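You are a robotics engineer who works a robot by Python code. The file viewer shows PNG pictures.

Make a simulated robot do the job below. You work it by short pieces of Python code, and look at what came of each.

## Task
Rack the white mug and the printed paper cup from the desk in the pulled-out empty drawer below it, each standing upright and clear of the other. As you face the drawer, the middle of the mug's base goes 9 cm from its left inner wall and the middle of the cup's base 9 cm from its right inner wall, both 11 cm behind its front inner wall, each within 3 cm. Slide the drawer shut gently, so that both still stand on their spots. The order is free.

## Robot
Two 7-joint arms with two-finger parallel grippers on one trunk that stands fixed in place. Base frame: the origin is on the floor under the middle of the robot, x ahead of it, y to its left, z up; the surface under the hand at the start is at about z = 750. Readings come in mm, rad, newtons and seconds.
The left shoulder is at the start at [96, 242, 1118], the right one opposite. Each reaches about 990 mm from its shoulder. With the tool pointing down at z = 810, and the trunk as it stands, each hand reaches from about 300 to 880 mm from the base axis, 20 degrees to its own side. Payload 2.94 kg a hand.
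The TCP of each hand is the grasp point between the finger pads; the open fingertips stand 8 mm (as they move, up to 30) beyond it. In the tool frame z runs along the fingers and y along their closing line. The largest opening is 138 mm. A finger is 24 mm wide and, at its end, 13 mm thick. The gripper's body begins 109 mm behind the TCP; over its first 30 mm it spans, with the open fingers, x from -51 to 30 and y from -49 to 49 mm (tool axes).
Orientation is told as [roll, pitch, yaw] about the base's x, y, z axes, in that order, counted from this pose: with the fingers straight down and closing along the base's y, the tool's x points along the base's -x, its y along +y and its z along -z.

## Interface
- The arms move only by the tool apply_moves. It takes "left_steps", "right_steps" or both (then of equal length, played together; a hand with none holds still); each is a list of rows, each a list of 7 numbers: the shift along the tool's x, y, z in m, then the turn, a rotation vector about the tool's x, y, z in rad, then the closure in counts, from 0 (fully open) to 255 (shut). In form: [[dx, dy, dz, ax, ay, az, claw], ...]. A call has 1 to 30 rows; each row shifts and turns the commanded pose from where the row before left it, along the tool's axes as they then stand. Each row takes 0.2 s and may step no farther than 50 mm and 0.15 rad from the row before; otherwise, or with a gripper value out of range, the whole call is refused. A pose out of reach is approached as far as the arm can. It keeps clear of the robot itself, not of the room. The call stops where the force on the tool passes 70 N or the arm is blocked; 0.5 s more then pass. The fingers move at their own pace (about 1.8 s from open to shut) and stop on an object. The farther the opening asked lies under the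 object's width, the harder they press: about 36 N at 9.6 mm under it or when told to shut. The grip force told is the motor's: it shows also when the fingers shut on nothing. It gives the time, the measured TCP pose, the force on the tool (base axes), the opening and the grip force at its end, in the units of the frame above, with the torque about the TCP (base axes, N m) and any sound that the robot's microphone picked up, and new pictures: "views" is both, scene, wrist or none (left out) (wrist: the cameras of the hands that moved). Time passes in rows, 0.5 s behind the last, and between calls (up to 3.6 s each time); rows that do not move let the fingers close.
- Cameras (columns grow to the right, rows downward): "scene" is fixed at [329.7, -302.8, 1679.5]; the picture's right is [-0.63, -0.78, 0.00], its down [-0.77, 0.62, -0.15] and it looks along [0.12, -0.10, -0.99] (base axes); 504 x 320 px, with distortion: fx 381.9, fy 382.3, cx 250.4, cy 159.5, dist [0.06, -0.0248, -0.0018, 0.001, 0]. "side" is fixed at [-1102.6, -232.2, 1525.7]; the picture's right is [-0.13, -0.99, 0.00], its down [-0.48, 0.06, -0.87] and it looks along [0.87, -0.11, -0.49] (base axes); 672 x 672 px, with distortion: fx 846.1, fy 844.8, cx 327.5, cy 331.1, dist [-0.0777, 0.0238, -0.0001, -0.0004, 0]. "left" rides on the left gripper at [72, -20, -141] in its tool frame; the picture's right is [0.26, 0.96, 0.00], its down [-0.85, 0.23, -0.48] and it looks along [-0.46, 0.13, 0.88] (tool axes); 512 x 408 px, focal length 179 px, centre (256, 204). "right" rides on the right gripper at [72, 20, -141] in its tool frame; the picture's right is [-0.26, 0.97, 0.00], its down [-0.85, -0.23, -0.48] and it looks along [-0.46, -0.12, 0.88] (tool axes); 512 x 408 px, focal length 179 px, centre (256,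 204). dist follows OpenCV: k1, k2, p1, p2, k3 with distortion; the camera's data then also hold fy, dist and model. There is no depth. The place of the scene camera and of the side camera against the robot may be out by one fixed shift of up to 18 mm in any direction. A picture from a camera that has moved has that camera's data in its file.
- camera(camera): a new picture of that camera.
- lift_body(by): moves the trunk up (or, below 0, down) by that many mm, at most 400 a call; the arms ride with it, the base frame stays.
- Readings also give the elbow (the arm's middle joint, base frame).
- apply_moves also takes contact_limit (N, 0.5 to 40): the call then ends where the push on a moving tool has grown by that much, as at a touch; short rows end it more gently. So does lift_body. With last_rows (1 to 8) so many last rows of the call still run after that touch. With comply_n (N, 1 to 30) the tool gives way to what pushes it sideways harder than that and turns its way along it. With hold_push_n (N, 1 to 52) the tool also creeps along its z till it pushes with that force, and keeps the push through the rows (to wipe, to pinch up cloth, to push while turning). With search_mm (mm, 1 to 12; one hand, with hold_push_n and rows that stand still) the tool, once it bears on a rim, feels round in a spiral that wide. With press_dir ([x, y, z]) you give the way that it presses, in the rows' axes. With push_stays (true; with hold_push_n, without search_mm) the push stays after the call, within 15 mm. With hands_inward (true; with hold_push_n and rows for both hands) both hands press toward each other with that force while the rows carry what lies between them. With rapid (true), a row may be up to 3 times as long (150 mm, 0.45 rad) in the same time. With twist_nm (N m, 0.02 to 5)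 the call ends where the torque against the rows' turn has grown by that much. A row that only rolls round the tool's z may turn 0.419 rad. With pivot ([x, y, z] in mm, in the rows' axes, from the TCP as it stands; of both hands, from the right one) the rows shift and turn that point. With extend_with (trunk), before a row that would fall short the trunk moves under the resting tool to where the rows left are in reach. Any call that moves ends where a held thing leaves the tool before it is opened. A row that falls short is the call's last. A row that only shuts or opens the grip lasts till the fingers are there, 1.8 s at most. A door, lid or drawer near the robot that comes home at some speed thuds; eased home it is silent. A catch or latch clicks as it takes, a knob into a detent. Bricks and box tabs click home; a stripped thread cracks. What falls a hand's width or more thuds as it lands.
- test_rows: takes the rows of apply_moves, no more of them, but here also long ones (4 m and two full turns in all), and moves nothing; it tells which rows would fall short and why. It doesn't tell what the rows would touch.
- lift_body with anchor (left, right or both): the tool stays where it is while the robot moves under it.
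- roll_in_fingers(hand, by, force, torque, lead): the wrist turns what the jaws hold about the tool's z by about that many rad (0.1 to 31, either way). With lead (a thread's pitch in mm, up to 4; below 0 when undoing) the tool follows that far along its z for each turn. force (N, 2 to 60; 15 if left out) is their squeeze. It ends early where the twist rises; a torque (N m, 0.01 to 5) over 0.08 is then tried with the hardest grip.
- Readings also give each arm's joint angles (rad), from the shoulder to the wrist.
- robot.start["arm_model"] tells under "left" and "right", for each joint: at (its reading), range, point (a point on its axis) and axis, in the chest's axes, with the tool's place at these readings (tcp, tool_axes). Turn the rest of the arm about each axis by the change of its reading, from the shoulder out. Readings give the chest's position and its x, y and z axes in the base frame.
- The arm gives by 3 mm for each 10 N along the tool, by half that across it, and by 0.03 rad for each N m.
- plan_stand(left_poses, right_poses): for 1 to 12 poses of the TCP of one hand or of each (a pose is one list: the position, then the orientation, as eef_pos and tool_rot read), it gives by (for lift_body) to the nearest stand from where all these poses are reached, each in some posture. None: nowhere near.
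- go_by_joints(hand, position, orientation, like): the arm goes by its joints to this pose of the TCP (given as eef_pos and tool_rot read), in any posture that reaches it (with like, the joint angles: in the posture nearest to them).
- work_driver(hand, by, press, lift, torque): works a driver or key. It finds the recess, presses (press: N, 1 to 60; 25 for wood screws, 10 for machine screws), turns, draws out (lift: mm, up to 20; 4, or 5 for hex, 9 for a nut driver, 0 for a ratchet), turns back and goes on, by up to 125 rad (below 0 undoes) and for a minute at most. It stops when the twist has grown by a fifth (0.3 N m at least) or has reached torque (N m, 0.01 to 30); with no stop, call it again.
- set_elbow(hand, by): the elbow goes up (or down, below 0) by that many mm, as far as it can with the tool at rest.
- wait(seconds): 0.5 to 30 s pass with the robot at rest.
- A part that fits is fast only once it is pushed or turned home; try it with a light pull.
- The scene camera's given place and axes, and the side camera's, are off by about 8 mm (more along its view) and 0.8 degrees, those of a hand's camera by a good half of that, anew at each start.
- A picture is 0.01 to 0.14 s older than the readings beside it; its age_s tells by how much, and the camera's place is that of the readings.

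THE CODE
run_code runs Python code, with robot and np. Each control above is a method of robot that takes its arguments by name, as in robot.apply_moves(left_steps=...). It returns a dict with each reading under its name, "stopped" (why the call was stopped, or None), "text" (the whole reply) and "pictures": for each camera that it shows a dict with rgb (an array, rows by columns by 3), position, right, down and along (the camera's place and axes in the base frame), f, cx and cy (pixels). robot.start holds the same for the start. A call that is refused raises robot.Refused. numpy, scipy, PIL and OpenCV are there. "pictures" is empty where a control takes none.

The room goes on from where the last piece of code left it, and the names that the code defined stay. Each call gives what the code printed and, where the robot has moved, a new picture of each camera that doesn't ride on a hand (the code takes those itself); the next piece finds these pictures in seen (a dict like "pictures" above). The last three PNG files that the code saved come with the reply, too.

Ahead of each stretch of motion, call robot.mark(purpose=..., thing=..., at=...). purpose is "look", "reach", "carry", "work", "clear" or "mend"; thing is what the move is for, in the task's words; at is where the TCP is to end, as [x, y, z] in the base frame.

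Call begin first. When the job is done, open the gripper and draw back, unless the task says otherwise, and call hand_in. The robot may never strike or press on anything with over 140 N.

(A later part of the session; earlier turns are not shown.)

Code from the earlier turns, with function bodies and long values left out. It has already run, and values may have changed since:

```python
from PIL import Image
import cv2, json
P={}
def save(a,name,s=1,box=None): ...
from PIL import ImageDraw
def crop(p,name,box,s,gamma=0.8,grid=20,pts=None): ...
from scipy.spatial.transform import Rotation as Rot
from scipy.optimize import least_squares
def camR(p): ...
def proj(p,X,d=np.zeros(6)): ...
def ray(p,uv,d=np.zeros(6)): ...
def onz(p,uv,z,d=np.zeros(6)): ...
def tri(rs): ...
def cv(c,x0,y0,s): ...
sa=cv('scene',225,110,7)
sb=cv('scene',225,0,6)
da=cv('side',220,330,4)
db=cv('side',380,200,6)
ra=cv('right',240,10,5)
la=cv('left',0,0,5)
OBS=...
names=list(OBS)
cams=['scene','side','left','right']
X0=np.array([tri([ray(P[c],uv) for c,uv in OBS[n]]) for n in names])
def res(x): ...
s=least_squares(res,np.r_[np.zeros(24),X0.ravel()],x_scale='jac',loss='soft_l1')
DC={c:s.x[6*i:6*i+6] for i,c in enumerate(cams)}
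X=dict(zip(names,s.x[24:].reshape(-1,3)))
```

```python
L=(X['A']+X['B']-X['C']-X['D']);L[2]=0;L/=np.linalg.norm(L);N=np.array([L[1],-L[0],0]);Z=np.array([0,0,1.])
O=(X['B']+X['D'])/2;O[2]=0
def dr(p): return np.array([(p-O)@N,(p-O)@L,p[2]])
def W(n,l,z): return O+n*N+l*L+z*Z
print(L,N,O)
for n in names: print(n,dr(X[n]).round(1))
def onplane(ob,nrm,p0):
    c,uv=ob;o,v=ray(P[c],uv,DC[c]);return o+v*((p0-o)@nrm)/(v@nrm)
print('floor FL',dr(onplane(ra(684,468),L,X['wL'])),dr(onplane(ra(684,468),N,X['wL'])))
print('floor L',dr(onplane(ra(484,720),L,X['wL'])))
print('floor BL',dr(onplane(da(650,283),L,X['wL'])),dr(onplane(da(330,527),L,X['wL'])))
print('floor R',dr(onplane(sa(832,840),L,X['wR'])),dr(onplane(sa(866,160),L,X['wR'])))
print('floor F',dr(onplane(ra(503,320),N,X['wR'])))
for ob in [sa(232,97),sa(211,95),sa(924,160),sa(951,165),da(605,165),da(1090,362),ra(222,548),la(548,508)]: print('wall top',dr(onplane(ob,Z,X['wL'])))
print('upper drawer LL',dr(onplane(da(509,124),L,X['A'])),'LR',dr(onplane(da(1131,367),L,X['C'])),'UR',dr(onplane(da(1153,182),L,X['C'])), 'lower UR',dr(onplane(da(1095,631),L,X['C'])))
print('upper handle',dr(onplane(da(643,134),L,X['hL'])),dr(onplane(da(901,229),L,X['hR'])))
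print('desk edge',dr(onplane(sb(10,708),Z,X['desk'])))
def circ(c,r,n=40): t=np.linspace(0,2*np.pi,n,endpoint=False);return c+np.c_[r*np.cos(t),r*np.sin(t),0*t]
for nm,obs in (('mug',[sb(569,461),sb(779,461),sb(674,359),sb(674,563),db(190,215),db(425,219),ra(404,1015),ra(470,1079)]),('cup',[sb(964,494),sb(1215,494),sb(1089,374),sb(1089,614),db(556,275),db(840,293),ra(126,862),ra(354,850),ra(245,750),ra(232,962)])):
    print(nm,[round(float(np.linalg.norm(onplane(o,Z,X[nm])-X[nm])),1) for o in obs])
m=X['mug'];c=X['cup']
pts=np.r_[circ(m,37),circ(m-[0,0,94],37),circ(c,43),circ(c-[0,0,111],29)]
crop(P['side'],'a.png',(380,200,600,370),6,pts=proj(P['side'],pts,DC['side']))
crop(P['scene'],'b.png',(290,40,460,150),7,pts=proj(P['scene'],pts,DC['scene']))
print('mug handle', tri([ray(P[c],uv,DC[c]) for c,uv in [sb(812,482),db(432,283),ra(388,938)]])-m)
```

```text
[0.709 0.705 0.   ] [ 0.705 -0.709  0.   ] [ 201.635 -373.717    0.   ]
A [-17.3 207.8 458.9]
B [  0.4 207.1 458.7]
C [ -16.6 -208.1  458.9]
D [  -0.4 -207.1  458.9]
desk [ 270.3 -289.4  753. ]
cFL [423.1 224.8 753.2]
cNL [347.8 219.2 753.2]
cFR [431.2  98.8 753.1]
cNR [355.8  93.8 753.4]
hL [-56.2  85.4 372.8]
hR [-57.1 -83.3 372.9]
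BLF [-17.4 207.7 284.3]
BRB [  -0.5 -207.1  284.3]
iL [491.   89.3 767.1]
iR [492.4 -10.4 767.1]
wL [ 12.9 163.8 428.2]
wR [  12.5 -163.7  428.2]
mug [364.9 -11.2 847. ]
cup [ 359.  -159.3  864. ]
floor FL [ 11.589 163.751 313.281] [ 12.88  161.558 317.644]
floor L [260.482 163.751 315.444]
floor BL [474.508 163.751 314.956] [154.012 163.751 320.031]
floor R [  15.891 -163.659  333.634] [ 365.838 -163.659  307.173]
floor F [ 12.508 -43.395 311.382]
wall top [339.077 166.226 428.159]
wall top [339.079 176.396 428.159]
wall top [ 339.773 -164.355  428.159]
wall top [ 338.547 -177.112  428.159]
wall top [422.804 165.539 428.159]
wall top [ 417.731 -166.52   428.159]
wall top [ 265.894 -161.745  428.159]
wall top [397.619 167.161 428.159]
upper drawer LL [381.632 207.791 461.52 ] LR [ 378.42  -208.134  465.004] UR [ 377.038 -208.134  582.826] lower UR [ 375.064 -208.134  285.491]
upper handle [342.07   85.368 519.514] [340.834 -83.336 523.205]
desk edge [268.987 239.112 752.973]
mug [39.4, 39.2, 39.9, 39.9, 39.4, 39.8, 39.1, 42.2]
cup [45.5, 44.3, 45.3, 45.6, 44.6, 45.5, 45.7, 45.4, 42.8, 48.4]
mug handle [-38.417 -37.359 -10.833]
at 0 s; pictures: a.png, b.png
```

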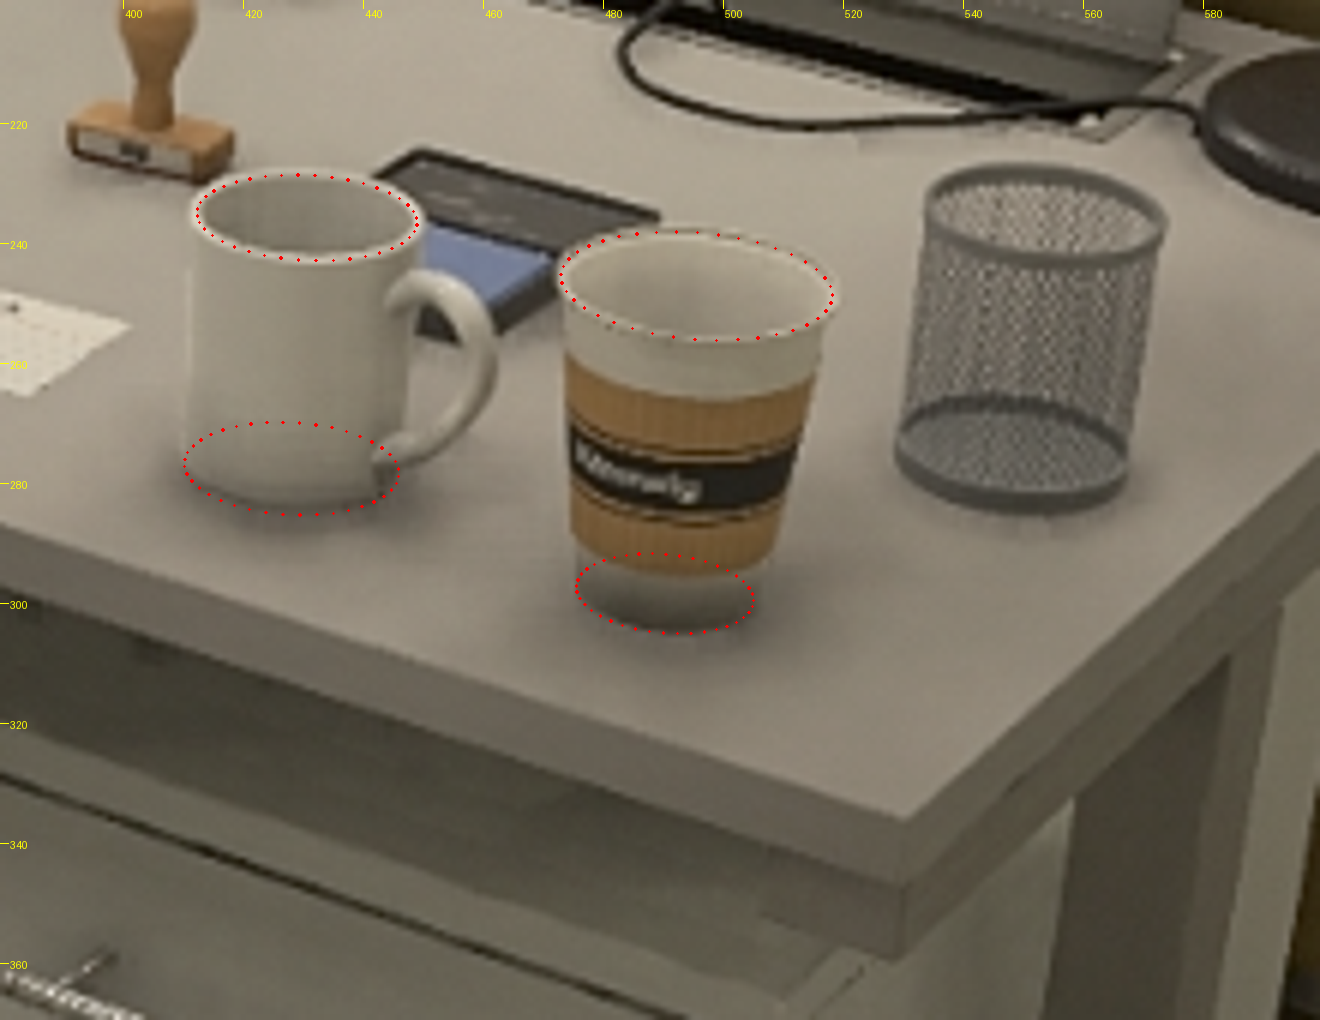

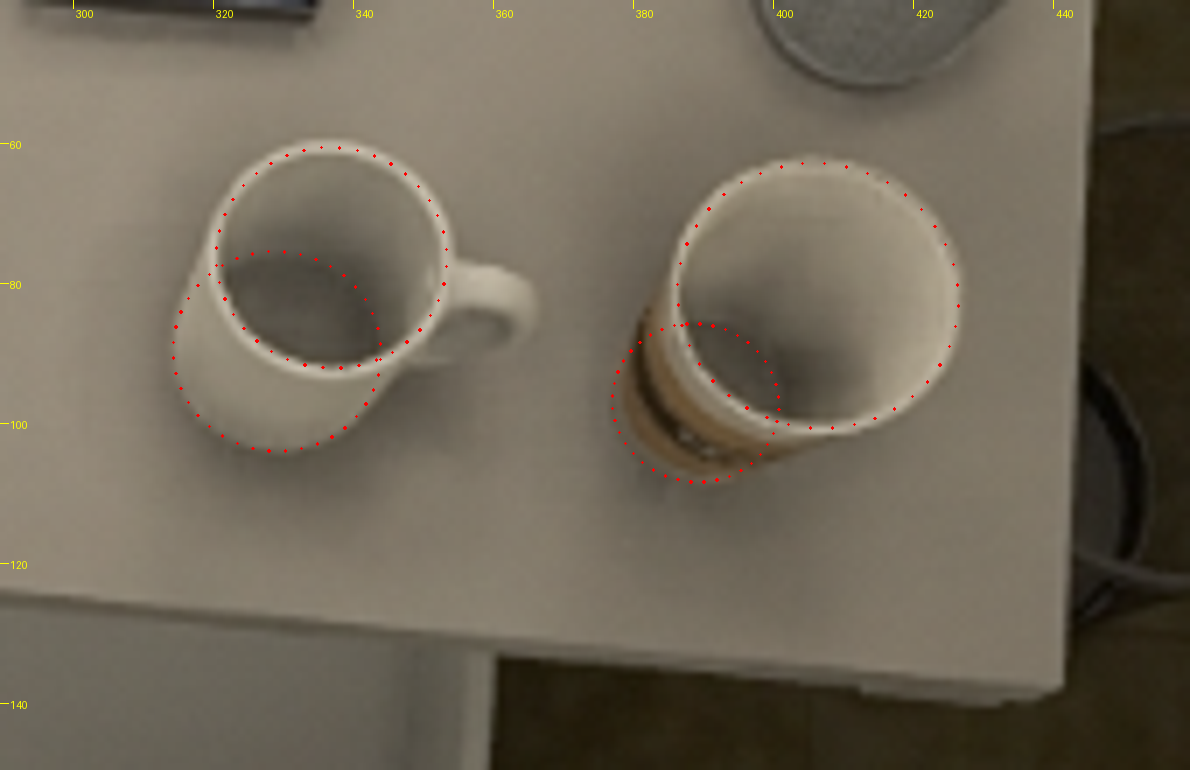

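```python
R0=np.diag([-1.,1,-1])
def Rrpy(r): return Rot.from_euler('xyz',r).as_matrix()@R0
def rpy(R): return Rot.from_matrix(R@R0).as_euler('xyz')
def Ryaw(d,tilt=0):  # tilt: fingers lean toward the cabinet
    return Rot.from_rotvec(-L*np.radians(tilt)).as_matrix()@Rrpy([0,0,np.radians(d)])
last=robot.start
def pose(r=None,h='right'):
    r=r or last; return np.array(r[h+'_eef_pos'],float),Rrpy(r[h+'_tool_rot'])
def rows_from(ps,start=None):
    p,R=start or pose();out=[]
    for q,Q,g in ps:
        out.append([*(R.T@(q-p)/1000),*Rot.from_matrix(R.T@Q).as_rotvec(),float(g)]);p,R=q,Q
    return [[float(v) for v in r] for r in out]
p,R=pose()
tips=np.array([p+R@np.array([x,y,z]) for x in(-12,12) for y in(-69,69,-82,82) for z in (8,)]+[p+R@np.array([x,y,-109]) for x in(-51,30) for y in(-49,49)])
crop(P['side'],'a.png',(470,0,640,190),6,pts=proj(P['side'],tips,DC['side']))
pl,Rl=pose(h='left')
tl=np.array([pl+Rl@np.array([x,y,8]) for x in(-12,12) for y in(-69,69,-82,82)])
crop(P['scene'],'b.png',(0,0,504,320),3,gamma=0.6,pts=proj(P['scene'],np.r_[tips,tl],DC['scene']))
crop(P['right'],'c.png',(80,130,470,350),3.5,pts=proj(P['right'],tips[:8],DC['right']))
print(Ryaw(45,30)[:,2]@N)
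print('pen holder',dr(onplane(sb(1135,220),Z,X['desk'])))
plan=[(c+[0,0,70],Ryaw(45),35),(c+[0,0,-5],Ryaw(45),35),(c+[0,0,45],Ryaw(45),90),(W(140,-90,900),Ryaw(45),90),(W(122.5,-74,650),Ryaw(45),90),(W(122.5,-74,421),Ryaw(45),90),(W(122.5,-40,900),Ryaw(45),50),(m+[0,0,70],Ryaw(45),50),(m+[0,0,-20],Ryaw(45),50),(m+[0,0,30],Ryaw(45),50),(W(140,60,877),Ryaw(45),90),(W(122.5,74,389),Ryaw(45),90),(W(122.5,74,530),Ryaw(45),90),(W(-50,0,530),Ryaw(45,15),255),(W(-55,0,450),Ryaw(45,20),255),(W(150,0,450),Ryaw(45,40),255),(W(355,0,440),Ryaw(45,55),255)]
print(robot.test_rows(right_steps=rows_from(plan))['text'])
```

```text
0.5
pen holder [ 522.224 -210.872  752.973]
right hand would fall short: row 4, 5, 7, 14, 15, 16, 17 (row 4: joint 2, 4 at its end (1 is at the shoulder); short by 21.0 mm and 0.0 rad; another posture of the arm reaches the last pose; with extend_with the robot looks for a place from which the rows are in reach)
at 0 s; pictures: scene, side, a.png, b.png, c.png
```

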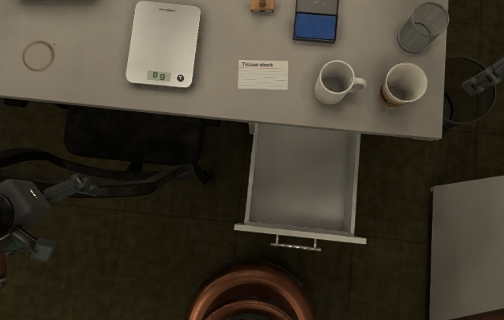

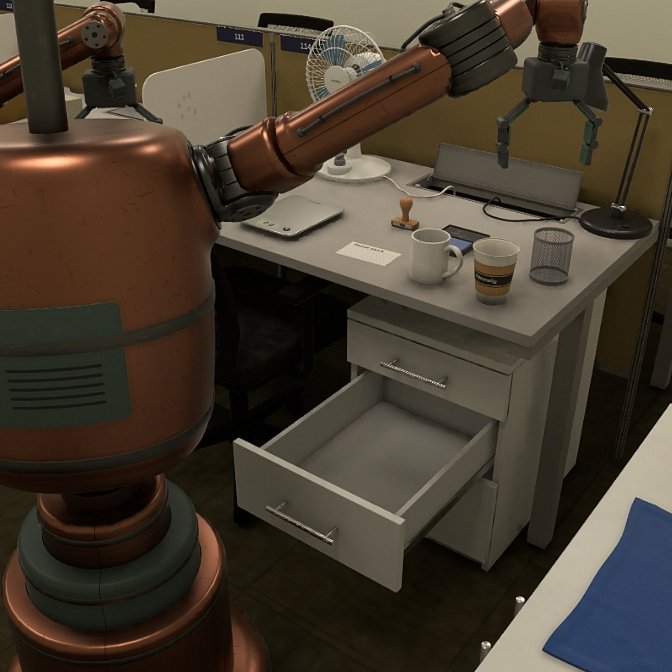

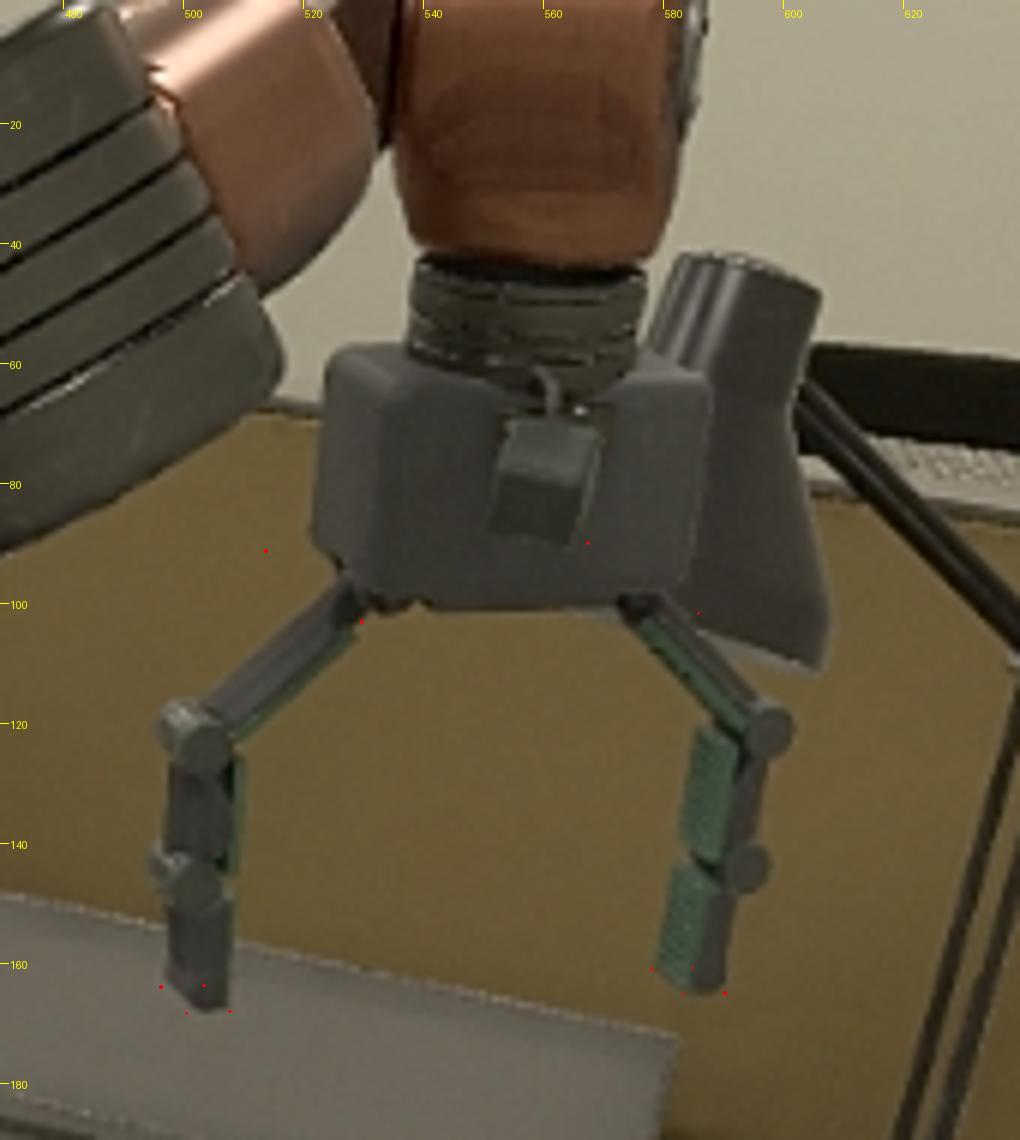

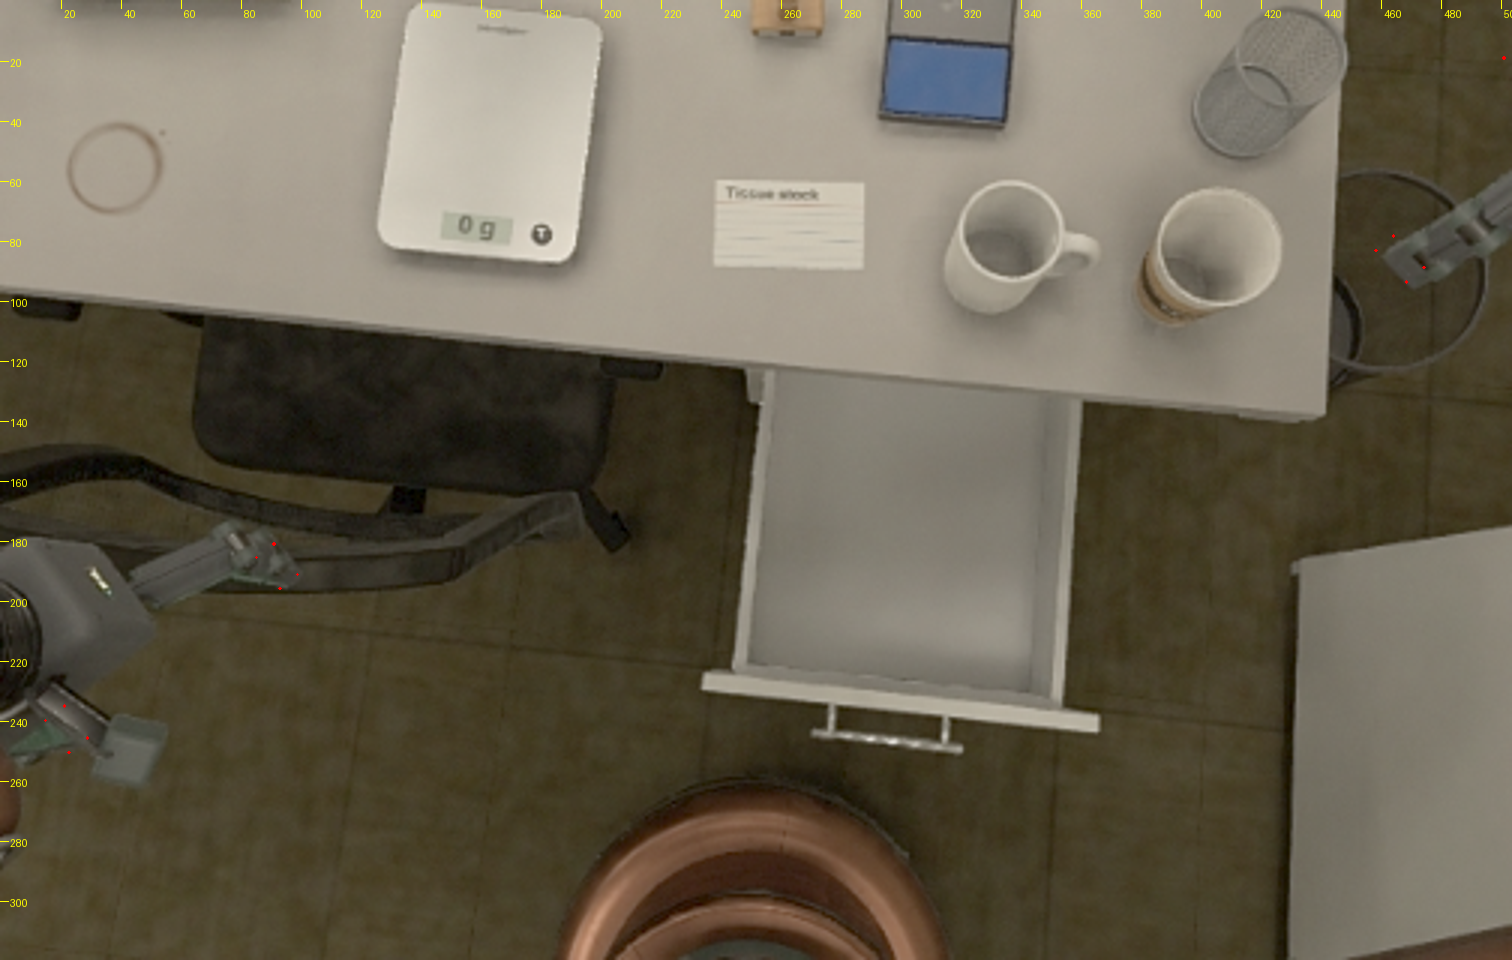

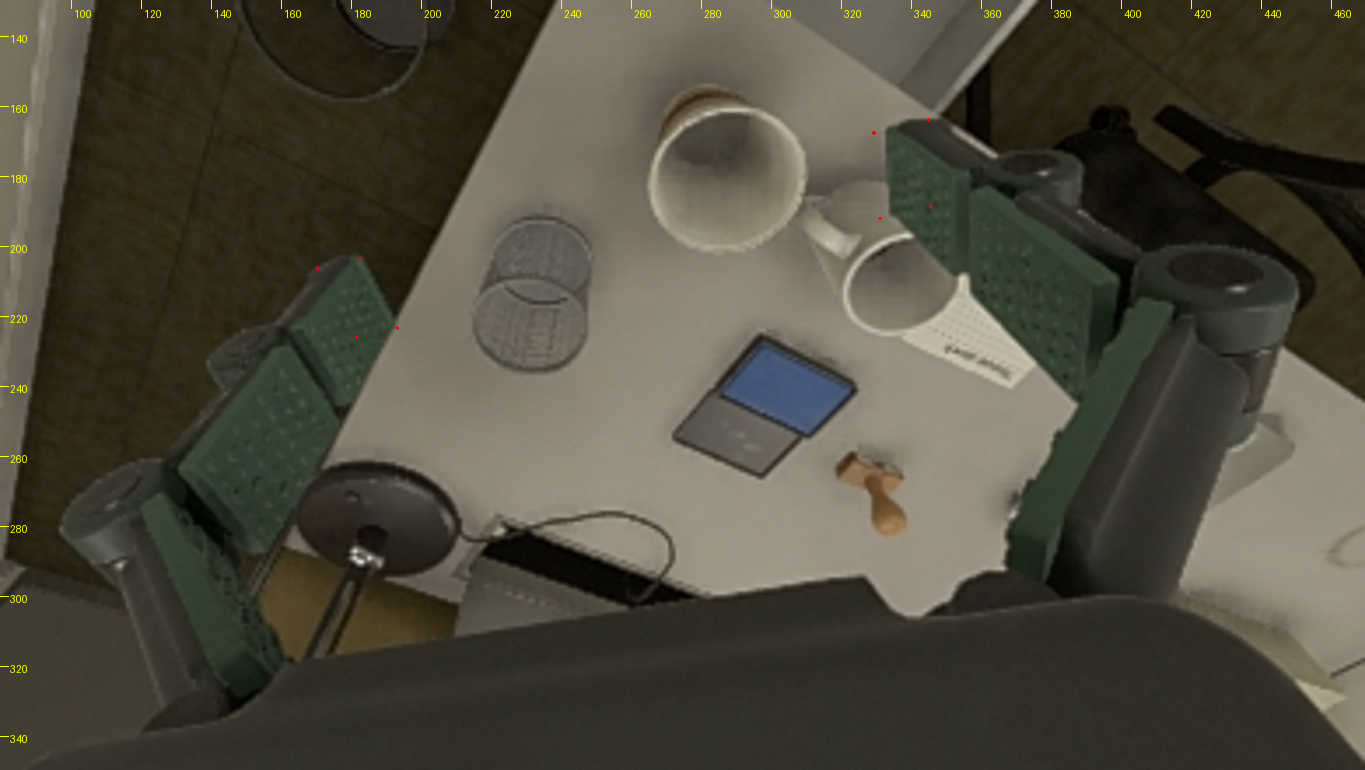

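```python
from scipy.interpolate import PchipInterpolator, CubicSpline
def T(plan,start=None):
    t=robot.test_rows(right_steps=rows_from(plan,start))['text'];return t
o,v=ray(P['right'],(188,278),DC['right']);print('lamp base',dr(o+v*(770-o[2])/v[2]))
print('side cabinet corner',dr(tri([ray(P['scene'],(431.5,187.5),DC['scene']),ray(P['right'],(210,61),DC['right'])])))
print('chair corner',dr(tri([ray(P['scene'],(190,167),DC['scene']),ray(P['left'],(150,99),DC['left'])])))
for yaw in (45,0):
  for n1,l1 in ((170,-160),(170,-220),(150,-260)):
    Y=Ryaw(yaw)
    plan=[(c+[0,0,70],Y,35),(c+[0,0,5],Y,35),(c+[0,0,45],Y,90),(W(n1,l1,900),Y,90),(W(n1,l1,820),Y,90),(W(n1-10,l1+10,740),Y,90),(W(140,(l1-74)/2,660),Y,90),(W(122.5,-74,590),Y,90),(W(122.5,-74,500),Y,90),(W(122.5,-74,431),Y,90)]
    print(yaw,n1,l1,T(plan))
```

```text
lamp base [ 869.718 -216.144  770.   ]
side cabinet corner [ 228.585 -589.499   20.524]
chair corner [137.56  317.397 738.055]
45 170 -160 right hand would fall short: row 4, 5 (row 4: joint 2 at its end (1 is at the shoulder); short by 30.0 mm and 0.0 rad; another posture of the arm reaches the last pose; with extend_with the robot looks for a place from which the rows are in reach)
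45 170 -220 right hand would fall short: row 4, 5 (row 4: joint 2 at its end (1 is at the shoulder); short by 49.0 mm and 0.0 rad; another posture of the arm reaches the last pose; with extend_with the robot looks for a place from which the rows are in reach)
45 150 -260 right hand would fall short: row 4, 5 (row 4: joint 2 at its end (1 is at the shoulder); short by 79.0 mm and 0.0 rad; another posture of the arm reaches the last pose; with extend_with the robot looks for a place from which the rows are in reach)
0 170 -160 right hand would fall short: row 4, 5 (row 4: joint 2 at its end (1 is at the shoulder); short by 30.0 mm and 0.0 rad; another posture of the arm reaches the last pose; with extend_with the robot looks for a place from which the rows are in reach)
0 170 -220 right hand would fall short: row 4, 5 (row 4: joint 2 at its end (1 is at the shoulder); short by 49.0 mm and 0.0 rad; another posture of the arm reaches the last pose; with extend_with the robot looks for a place from which the rows are in reach)
0 150 -260 right hand would fall short: row 4, 5 (row 4: joint 2 at its end (1 is at the shoulder); short by 79.0 mm and 0.0 rad; another posture of the arm reaches the last pose; with extend_with the robot looks for a place from which the rows are in reach)
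at 0 s; pictures: scene, side
```

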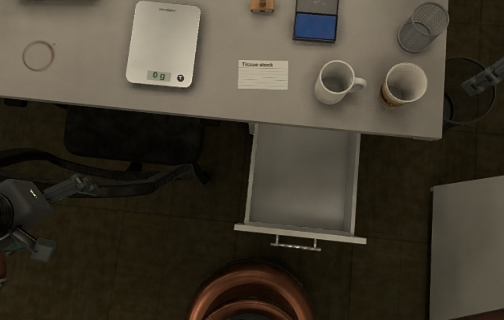

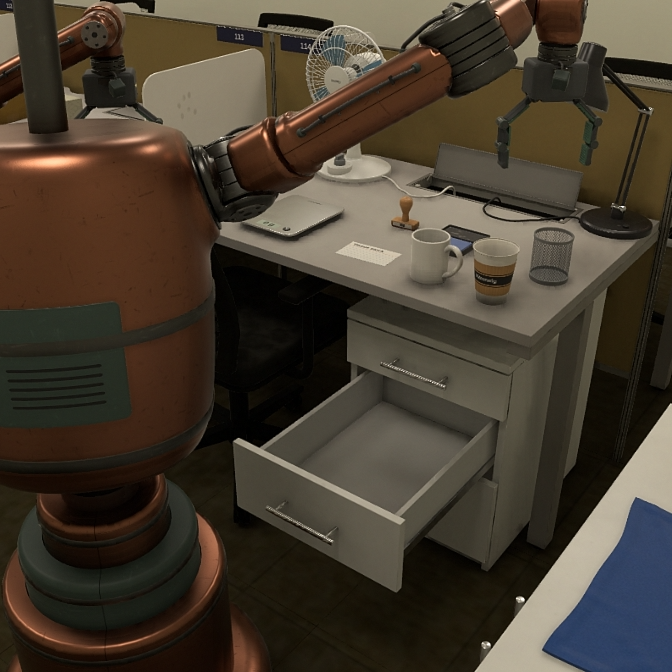

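```python
AM=robot.start['arm_model']['right'];RG=np.array(AM['range'])
def fk(q,r=None):
    r=r or last;C=np.array(r['chest axes']).T;cp=np.array(r['chest position'])
    Rr=np.eye(3);t=np.zeros(3);pts=[]
    for i in range(7):
        a=np.array(AM['axis'][i]);pt=np.array(AM['point'][i]);pts.append(cp+C@(Rr@pt+t))
        Q=Rot.from_rotvec(a/np.linalg.norm(a)*(q[i]-AM['at'][i])).as_matrix()
        t=Rr@(pt-Q@pt)+t;Rr=Rr@Q
    return cp+C@(Rr@np.array(AM['tcp'])+t),C@Rr@np.array(AM['tool_axes']).T,np.array(pts)
print(fk(AM['at']))
def ik(p,R,q0,w=0.5,qr=None):
    qr=np.array(q0) if qr is None else qr
    def f(q):
        a,A,_=fk(q);return np.r_[a-p,300*Rot.from_matrix(A@R.T).as_rotvec(),w*(q-qr)]
    s=least_squares(f,np.clip(q0,RG[:,0]+.03,RG[:,1]-.03),bounds=(RG[:,0]+.02,RG[:,1]-.02));return s.x,np.linalg.norm(s.fun[:6])
rng=np.random.default_rng(0)
for tgt in (W(170,-120,900),):
  for k in range(10):
    q,e=ik(tgt,Ryaw(45),np.array(AM['at'])+rng.normal(0,.6,7));print(q,round(e,1),fk(q)[2][3])
Y=Ryaw(45)
for n1,l1 in ((175,-80),(175,-40),(170,0),(160,40)):
    plan=[(c+[0,0,70],Y,35),(c+[0,0,5],Y,35),(c+[0,0,30],Y,90),(W(260,-130,895),Y,90),(W(n1+15,l1,885),Y,90),(W(n1,l1,820),Y,90),(W(n1-10,l1,740),Y,90),(W(140,(l1-74)/2,660),Y,90),(W(122.5,-74,590),Y,90),(W(122.5,-74,500),Y,90),(W(122.5,-74,431),Y,90)]
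    print(n1,l1,T(plan))
```

```text
(array([ 268.75 , -787.629, 1058.572]), array([[-1., -0.,  0.],
       [-0.,  1., -0.],
       [-0., -0., -1.]]), array([[  71.56 , -176.094, 1100.408],
       [  92.143, -246.593, 1108.403],
       [  55.27 , -334.828, 1167.391],
       [  -2.031, -553.401, 1303.878],
       [  85.972, -625.987, 1318.945],
       [ 268.743, -787.542, 1315.651],
       [ 268.718, -787.517, 1260.581]]))
[ 1.303  2.546 -1.512  2.438  1.855 -1.17  -0.658] 7.6 [ -83.414 -526.526 1286.815]
[ 1.304  2.546 -1.512  2.438  1.855 -1.171 -0.658] 7.6 [ -83.481 -526.574 1286.669]
[ 1.303  2.546 -1.512  2.438  1.855 -1.17  -0.658] 7.6 [ -83.377 -526.499 1286.897]
[ 1.304  2.546 -1.512  2.438  1.855 -1.171 -0.658] 7.6 [ -83.447 -526.55  1286.742]
[ 1.303  2.546 -1.512  2.438  1.855 -1.17  -0.658] 7.6 [ -83.413 -526.526 1286.816]
[ 1.303  2.546 -1.512  2.438  1.855 -1.17  -0.658] 7.6 [ -83.437 -526.543 1286.764]
[ 1.303  2.546 -1.512  2.438  1.855 -1.17  -0.658] 7.6 [ -83.414 -526.526 1286.815]
[ 1.304  2.546 -1.512  2.438  1.855 -1.171 -0.658] 7.6 [ -83.472 -526.568 1286.688]
[ 1.304  2.546 -1.512  2.438  1.855 -1.171 -0.658] 7.6 [ -83.463 -526.562 1286.707]
[ 1.303  2.546 -1.512  2.438  1.855 -1.17  -0.658] 7.6 [ -83.383 -526.504 1286.882]
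175 -80 every row is in reach
175 -40 every row is in reach
170 0 every row is in reach
160 40 right hand would fall short: row 9, 10, 11 (row 9: joint 1 at its end (1 is at the shoulder); short by 34.0 mm and 0.0 rad; another posture of the arm reaches the last pose; with extend_with the robot looks for a place from which the rows are in reach)
at 0 s; pictures: scene, side
```

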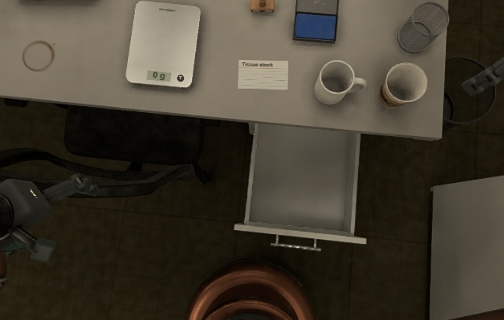

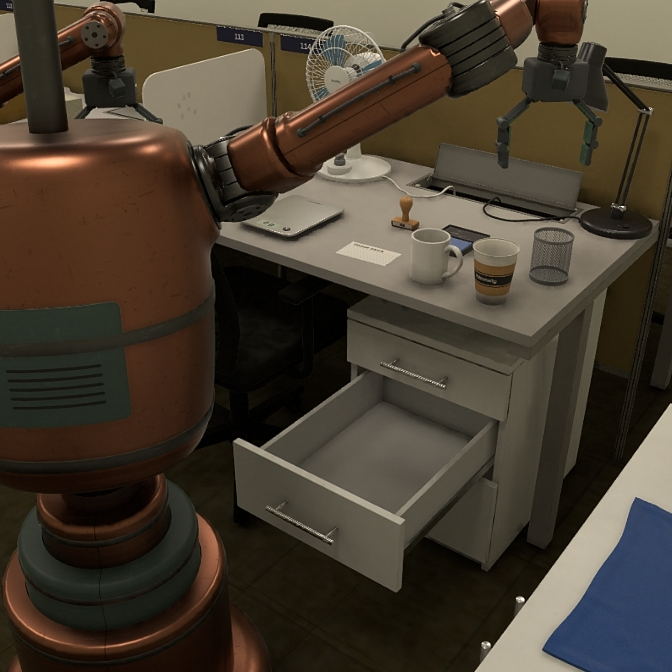

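```python
o,v1=ray(P['side'],(493,671),DC['side']);_,v2=ray(P['side'],(671,419),DC['side'])
nn=np.cross(v1,v2);pc=onplane(('scene',(431.5,187.5)),nn,o);print('side cabinet',pc,dr(pc), onplane(('right',(210,61)),nn,o))
print(onplane(('scene',(429,319)),Z,pc),onplane(('scene',(503,175)),Z,pc))
Y=Ryaw(45)
cupplan=[(c+[0,0,5],Y,35),(W(260,-125,895),Y,90),(W(190,-60,885),Y,90),(W(175,-60,820),Y,90),(W(160,-60,740),Y,90),(W(122.5,-74,590),Y,90),(W(122.5,-74,431),Y,90)]
back=[(W(122.5,-74,590),Y,90),(W(150,-40,740),Y,90),(W(175,-20,820),Y,90),(W(230,-11,905),Y,90),(m+[0,0,60],Y,50),(m+[0,0,-10],Y,50)]
mugplan=[(m+[0,0,15],Y,50),(W(190,40,862),Y,90),(W(170,50,780),Y,90),(W(122.5,74,590),Y,90),(W(122.5,74,399),Y,90),(W(122.5,74,520),Y,90)]
print(T(cupplan+back+mugplan))
for l0 in (0,-60):
  for tl in (0,15):
    cl=[(W(-70,l0,520),Ryaw(45,tl),255),(W(-80,l0,400),Ryaw(45,tl),255),(W(100,l0,400),Ryaw(45,25),255),(W(320,l0,390),Ryaw(45,45),255)]
    print(l0,tl,T(cupplan+back+mugplan+cl))
```

```text
side cabinet [  12.666 -832.401  327.003] [ 192.162 -457.355  327.003] [  30.848 -889.214  418.541]
[-298.231 -525.43   327.003] [ -107.728 -1047.457   327.003]
every row is in reach
0 0 every row is in reach
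0 15 every row is in reach
-60 0 every row is in reach
-60 15 every row is in reach
at 0 s; pictures: scene, side
```

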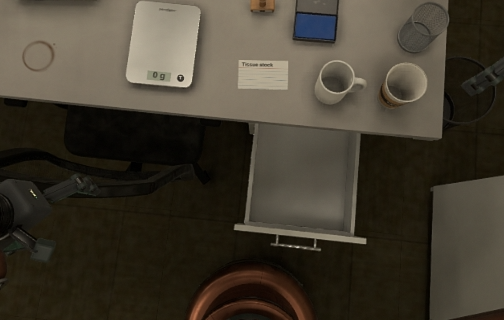

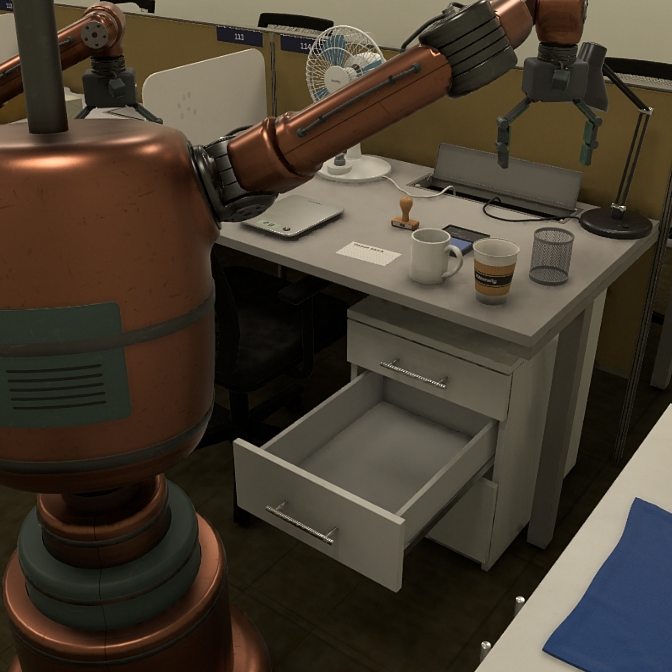

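```python
from scipy.spatial.transform import Slerp
grip=0
def path(wps,n,ease=0.3,g=None,start=None):
    p0,Q0=start or pose()
    ps=np.array([p0]+[w[0] for w in wps]);Rs=Rot.from_matrix(np.array([Q0]+[w[1] for w in wps]));gs=[grip]+[w[2] for w in wps]
    d=np.r_[0,np.cumsum(np.maximum(np.linalg.norm(np.diff(ps,axis=0),axis=1),1))]
    loc=np.array([dr(p) for p in ps]);sp=PchipInterpolator(d,loc);sl=Slerp(d,Rs)
    t=(np.arange(n)+.5)/n;v=np.minimum(1,np.minimum(t,1-t)/ease);v=np.sin(v*np.pi/2)**1.3;u=np.cumsum(v)/v.sum()*d[-1];u=np.minimum(u,d[-1])
    return [(W(*sp(x)),sl(x).as_matrix(),round(float(np.interp(x,d,gs)))) for x in u]
def show(r):
    p,R=pose(r);print('t',r['time_s'],'stop',r['stopped'],'pos',p,'dr',dr(p).round(1),'rot',r['right_tool_rot'],'F',r['right_wrist_force'],'T',r['right_ft_torque'],'gap',r['right_finger_gap'],'gf',r['right_finger_force'],'elbow',r['right_elbow'],'q',r['right_joint angles'],'chest',r['chest position'],{k:v for k,v in r.items() if k not in robot.start})
def go(ps,**k):
    global last,grip
    r=robot.apply_moves(right_steps=rows_from(ps),**k);last=r;grip=ps[-1][2];show(r);return r
def still(gs,**k):
    global last,grip
    r=robot.apply_moves(right_steps=[[0,0,0,0,0,0,g] for g in gs],**k);last=r;grip=gs[-1];show(r);return r
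robot.mark(purpose='reach',thing='printed paper cup',at=(c+[0,0,3]).tolist())
r=go(path([(c+[0,0,55],Y,35)],10),views='both')
pw=r['pictures']['right'];ps_=r['pictures'].get('side')
crop(pw,'a.png',(100,60,420,330),3.5,pts=proj(pw,np.r_[circ(c,45),circ(m,39.5)],DC['right']))
print(r['pictures'].keys())
```

```text
t 2.6 stop None pos [ 341.3 -740.4  918.5] dr [ 358.5 -159.4  918.5] rot [0.003, 0.004, 0.779] F [-0.1, 0.0, 1.3] T [0.02, 0.0, 0.0] gap 121.3 gf 0.0 elbow [36.7, -577.8, 1274.2] q [1.086, 2.201, -1.319, 1.756, 2.014, -1.253, -0.99] chest [52.2, -1.6, 1103.1] {"right joints allow a turn about the tool's z of": [4.014, -1.92]}
dict_keys(['scene', 'right'])
at 3 s; pictures: scene, side, a.png
```

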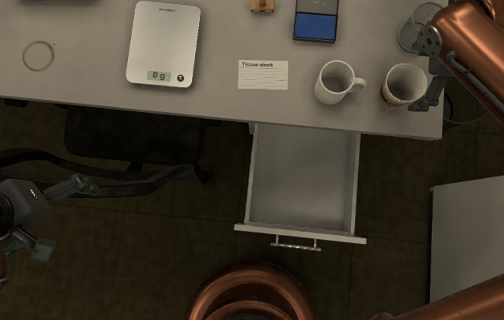

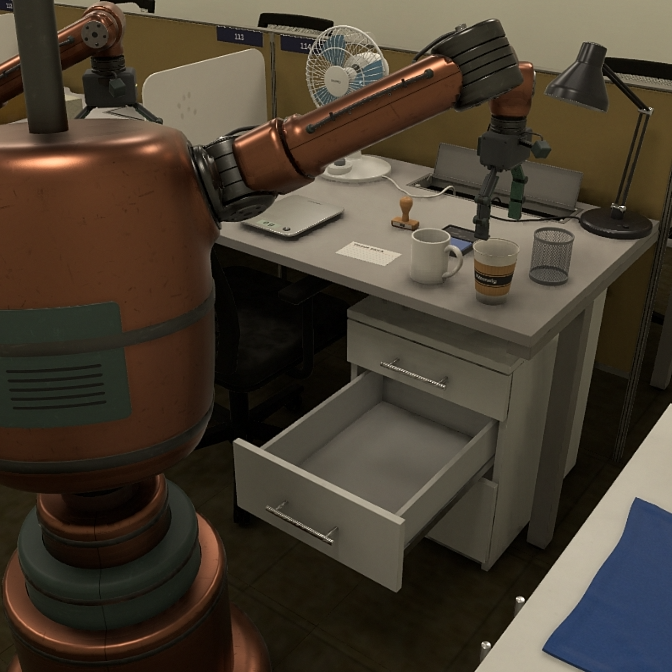

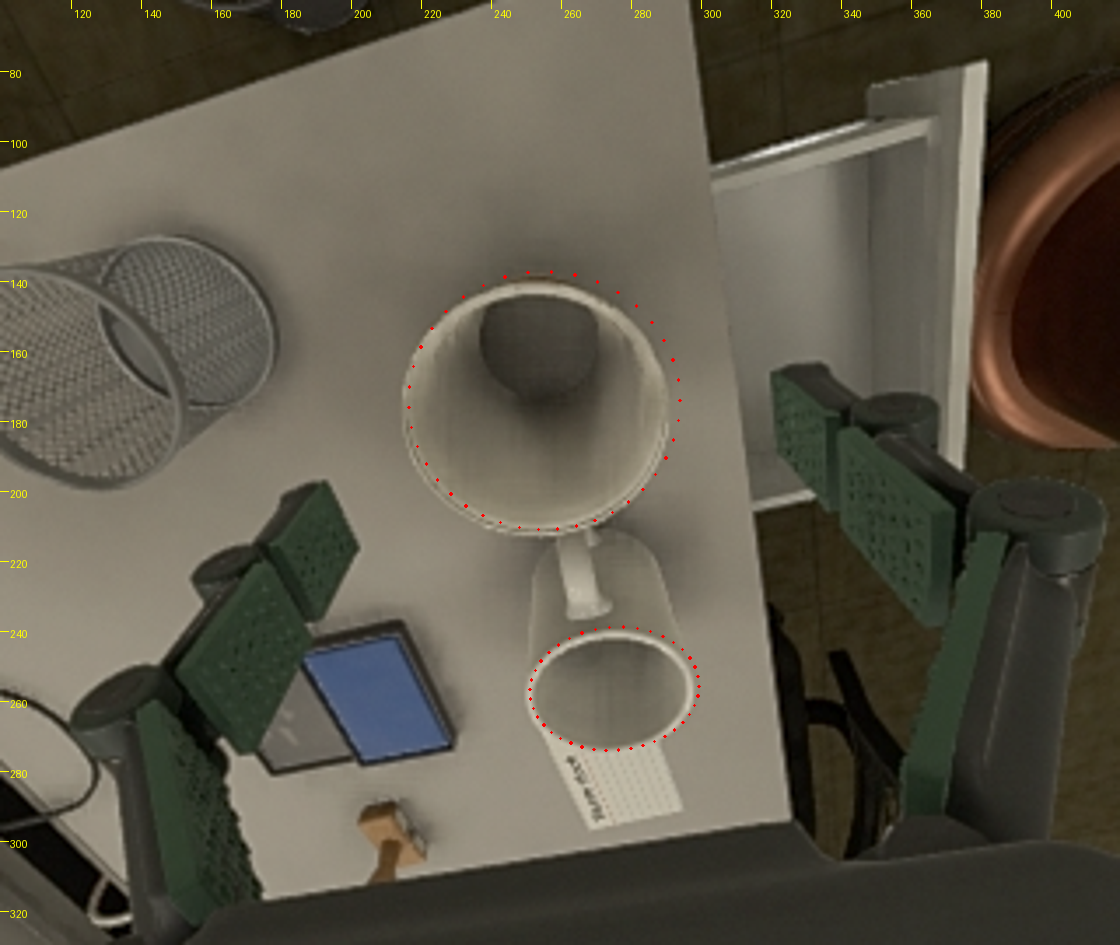

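```python
P['r2']=pw;r2=cv('r2',100,60,3.5);rb=cv('right',80,130,3.5);dg=cv('side',470,0,6)
OBS['C'].append(r2(988,61));OBS['D'].append(r2(965,66));OBS['BRB'].append(r2(868,88));OBS['wR'].append(r2(918,131))
OBS['cFL'].append(r2(590,829));OBS['cNL'].append(r2(683,809));OBS['iL'].append(r2(445,744));OBS['iR'].append(r2(398,640))
RIM={'cup':[r2(402,412),r2(670,405),r2(533,281),r2(545,536),r2(440,497),r2(640,492),r2(440,320),r2(630,318),sb(964,494),sb(1215,494),sb(1089,374),sb(1089,614),db(556,275),db(840,293),db(700,343),db(690,227),ra(126,862),ra(354,850),ra(245,750),ra(232,962)],
'mug':[r2(530,692),r2(699,686),r2(615,628),r2(612,751),sb(569,461),sb(779,461),sb(674,359),sb(674,563),db(190,215),db(425,219),db(305,169),db(310,265),ra(404,1015),ra(470,1079)]}
p0,Q0=pose(robot.start);p1,Q1=pose()
names=[n for n in OBS if n not in RIM];cof=lambda c:'right' if c[0]=='r' else c
def res2(x):
    D={c:x[6*i:6*i+6] for i,c in enumerate(cams)};ex=x[24:35];Xs=dict(zip(names,x[35:].reshape(-1,3)));r=[]
    for n in names:
        for c,uv in OBS[n]: r+=list((proj(P[c],Xs[n],D[cof(c)])[0]-uv)/0.5)
    for k,n in enumerate(RIM):
        ce=ex[4*k:4*k+3];rad=ex[4*k+3]
        for c,uv in RIM[n]: r.append((np.linalg.norm(onz(P[c],uv,ce[2],D[cof(c)])-ce)-rad)/1.0)
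    w=ex[8]
    for (c,uv),pt in ((rb(886,129),p0+Q0@[w,69,ex[9]]),(rb(358,256),p0+Q0@[w,-69,ex[9]]),(rb(396,327),p0+Q0@[-w,-69,ex[9]]),(r2(771,372),p1+Q1@[w,60.6,ex[10]]),(r2(326,481),p1+Q1@[w,-60.6,ex[10]]),(r2(360,547),p1+Q1@[-w,-60.6,ex[10]]),(r2(776,447),p1+Q1@[-w,60.6,ex[10]]),(dg(229,1008),p0+Q0@[w,69,ex[9]]),(dg(657,968),p0+Q0@[-w,-69,ex[9]])):
        r+=list((proj(P[c],pt,D[cof(c)])[0]-uv)/0.7)
    r+=[(w-12)/1,(ex[9]-8)/2]
    for c in cams:
        s=(10,0.012) if c in('scene','side') else (4,0.008)
        r+=list(D[c][:3]/s[0])+list(D[c][3:]/s[1])
    zs=[Xs[n][2] for n in['desk','cFL','cNL','cFR','cNR']]; r+=list((zs-np.mean(zs))/0.7)
    zs=[Xs[n][2] for n in'ABCD']; r+=list((zs-np.mean(zs))/0.5)
    for a,b in(('hL','hR'),('wL','wR'),('BLF','BRB'),('iL','iR')): r.append((Xs[a][2]-Xs[b][2])/0.5)
    r+=list((Xs['A']-Xs['BLF'])[:2]/0.5)+list((Xs['D']-Xs['BRB'])[:2]/0.5)
    return np.array(r)
s=least_squares(res2,np.r_[np.concatenate([DC[k] for k in cams]),c,45,m,39.5,12,8,15,np.concatenate([X[n] for n in names])],x_scale='jac',loss='soft_l1')
DC={k:s.x[6*i:6*i+6] for i,k in enumerate(cams)};X=dict(zip(names,s.x[35:].reshape(-1,3)));ex=s.x[24:35]
print(DC,ex,np.abs(s.fun).max(),np.std(s.fun))
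for n in names: print(n,dr(X[n]).round(1))
c=ex[:3].copy();m=ex[4:7].copy();print(dr(c),dr(m))
```

```text
{'scene': array([  1.338,  -0.455, -10.582,   0.013,   0.019,  -0.009]), 'side': array([-3.026, -3.229, 12.589,  0.009,  0.003, -0.003]), 'left': array([ 1.553,  0.512,  2.99 ,  0.012, -0.006,  0.003]), 'right': array([-2.509,  0.403,  0.466,  0.021, -0.005,  0.006])} [ 347.255 -741.453  861.259   45.42   455.224 -640.024  844.759   40.118   11.49     7.744   13.373] 3.603559423712909 0.7247902301028714
A [-16.1 212.5 455.2]
B [  1.7 211.8 455. ]
C [ -14.3 -205.   455.3]
D [   2.  -204.2  455.2]
desk [ 272.9 -287.5  750.1]
cFL [426.4 230.2 750.2]
cNL [350.9 224.2 750.2]
cFR [434.6 103.2 750. ]
cNR [358.9  97.9 750.3]
hL [-54.7  89.6 368.5]
hR [-55.2 -79.8 368.6]
BLF [-16.2 212.5 279.4]
BRB [   1.7 -204.1  279.4]
iL [496.4  93.3 764. ]
iR [495.1  -5.6 764.2]
wL [ 14.2 168.3 422.5]
wR [  15.7 -162.1  422.4]
[ 363.492 -155.912  861.259] [367.649  -7.831 844.759]
at 3 s; pictures: none, as the robot has not moved
```

```python
L=(X['A']+X['B']-X['C']-X['D']);L[2]=0;L/=np.linalg.norm(L);N=np.array([L[1],-L[0],0])
O=(X['B']+X['D'])/2;O[2]=0
print(L,O,dr(X['wL']),dr(X['wR']),dr(X['desk']),dr(c),dr(m))
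r=go(path([(c+[0,0,32],Y,42),(c+[0,0,2],Y,65)],6),views='wrist')
pw=r['pictures']['right']
crop(pw,'a.png',(100,60,420,330),3.5,pts=proj(pw,np.r_[circ(c,45.4),circ(m,40)],DC['right']))
crop(robot.camera(camera='side')['pictures']['side'],'b.png',(400,140,600,330),5)
```

```text
[0.708 0.707 0.   ] [ 205.623 -372.369    0.   ] [ 12.739 164.502 422.465] [  13.473 -165.896  422.418] [ 270.33  -291.919  750.107] [ 361.241 -160.586  861.259] [365.764 -12.515 844.759]
t 4.2 stop None pos [ 347.4 -741.6  862.2] dr [ 361.4 -160.6  862.2] rot [0.003, -0.005, 0.79] F [0.0, -0.5, -0.7] T [0.04, -0.03, -0.01] gap 103.1 gf 0.0 elbow [57.8, -586.6, 1259.4] q [1.038, 2.142, -1.396, 1.758, 1.997, -1.112, -0.993] chest [52.2, -1.6, 1103.1] {"right joints allow a turn about the tool's z of": [4.014, -1.92]}
at 4 s; pictures: scene, side, a.png, b.png
```

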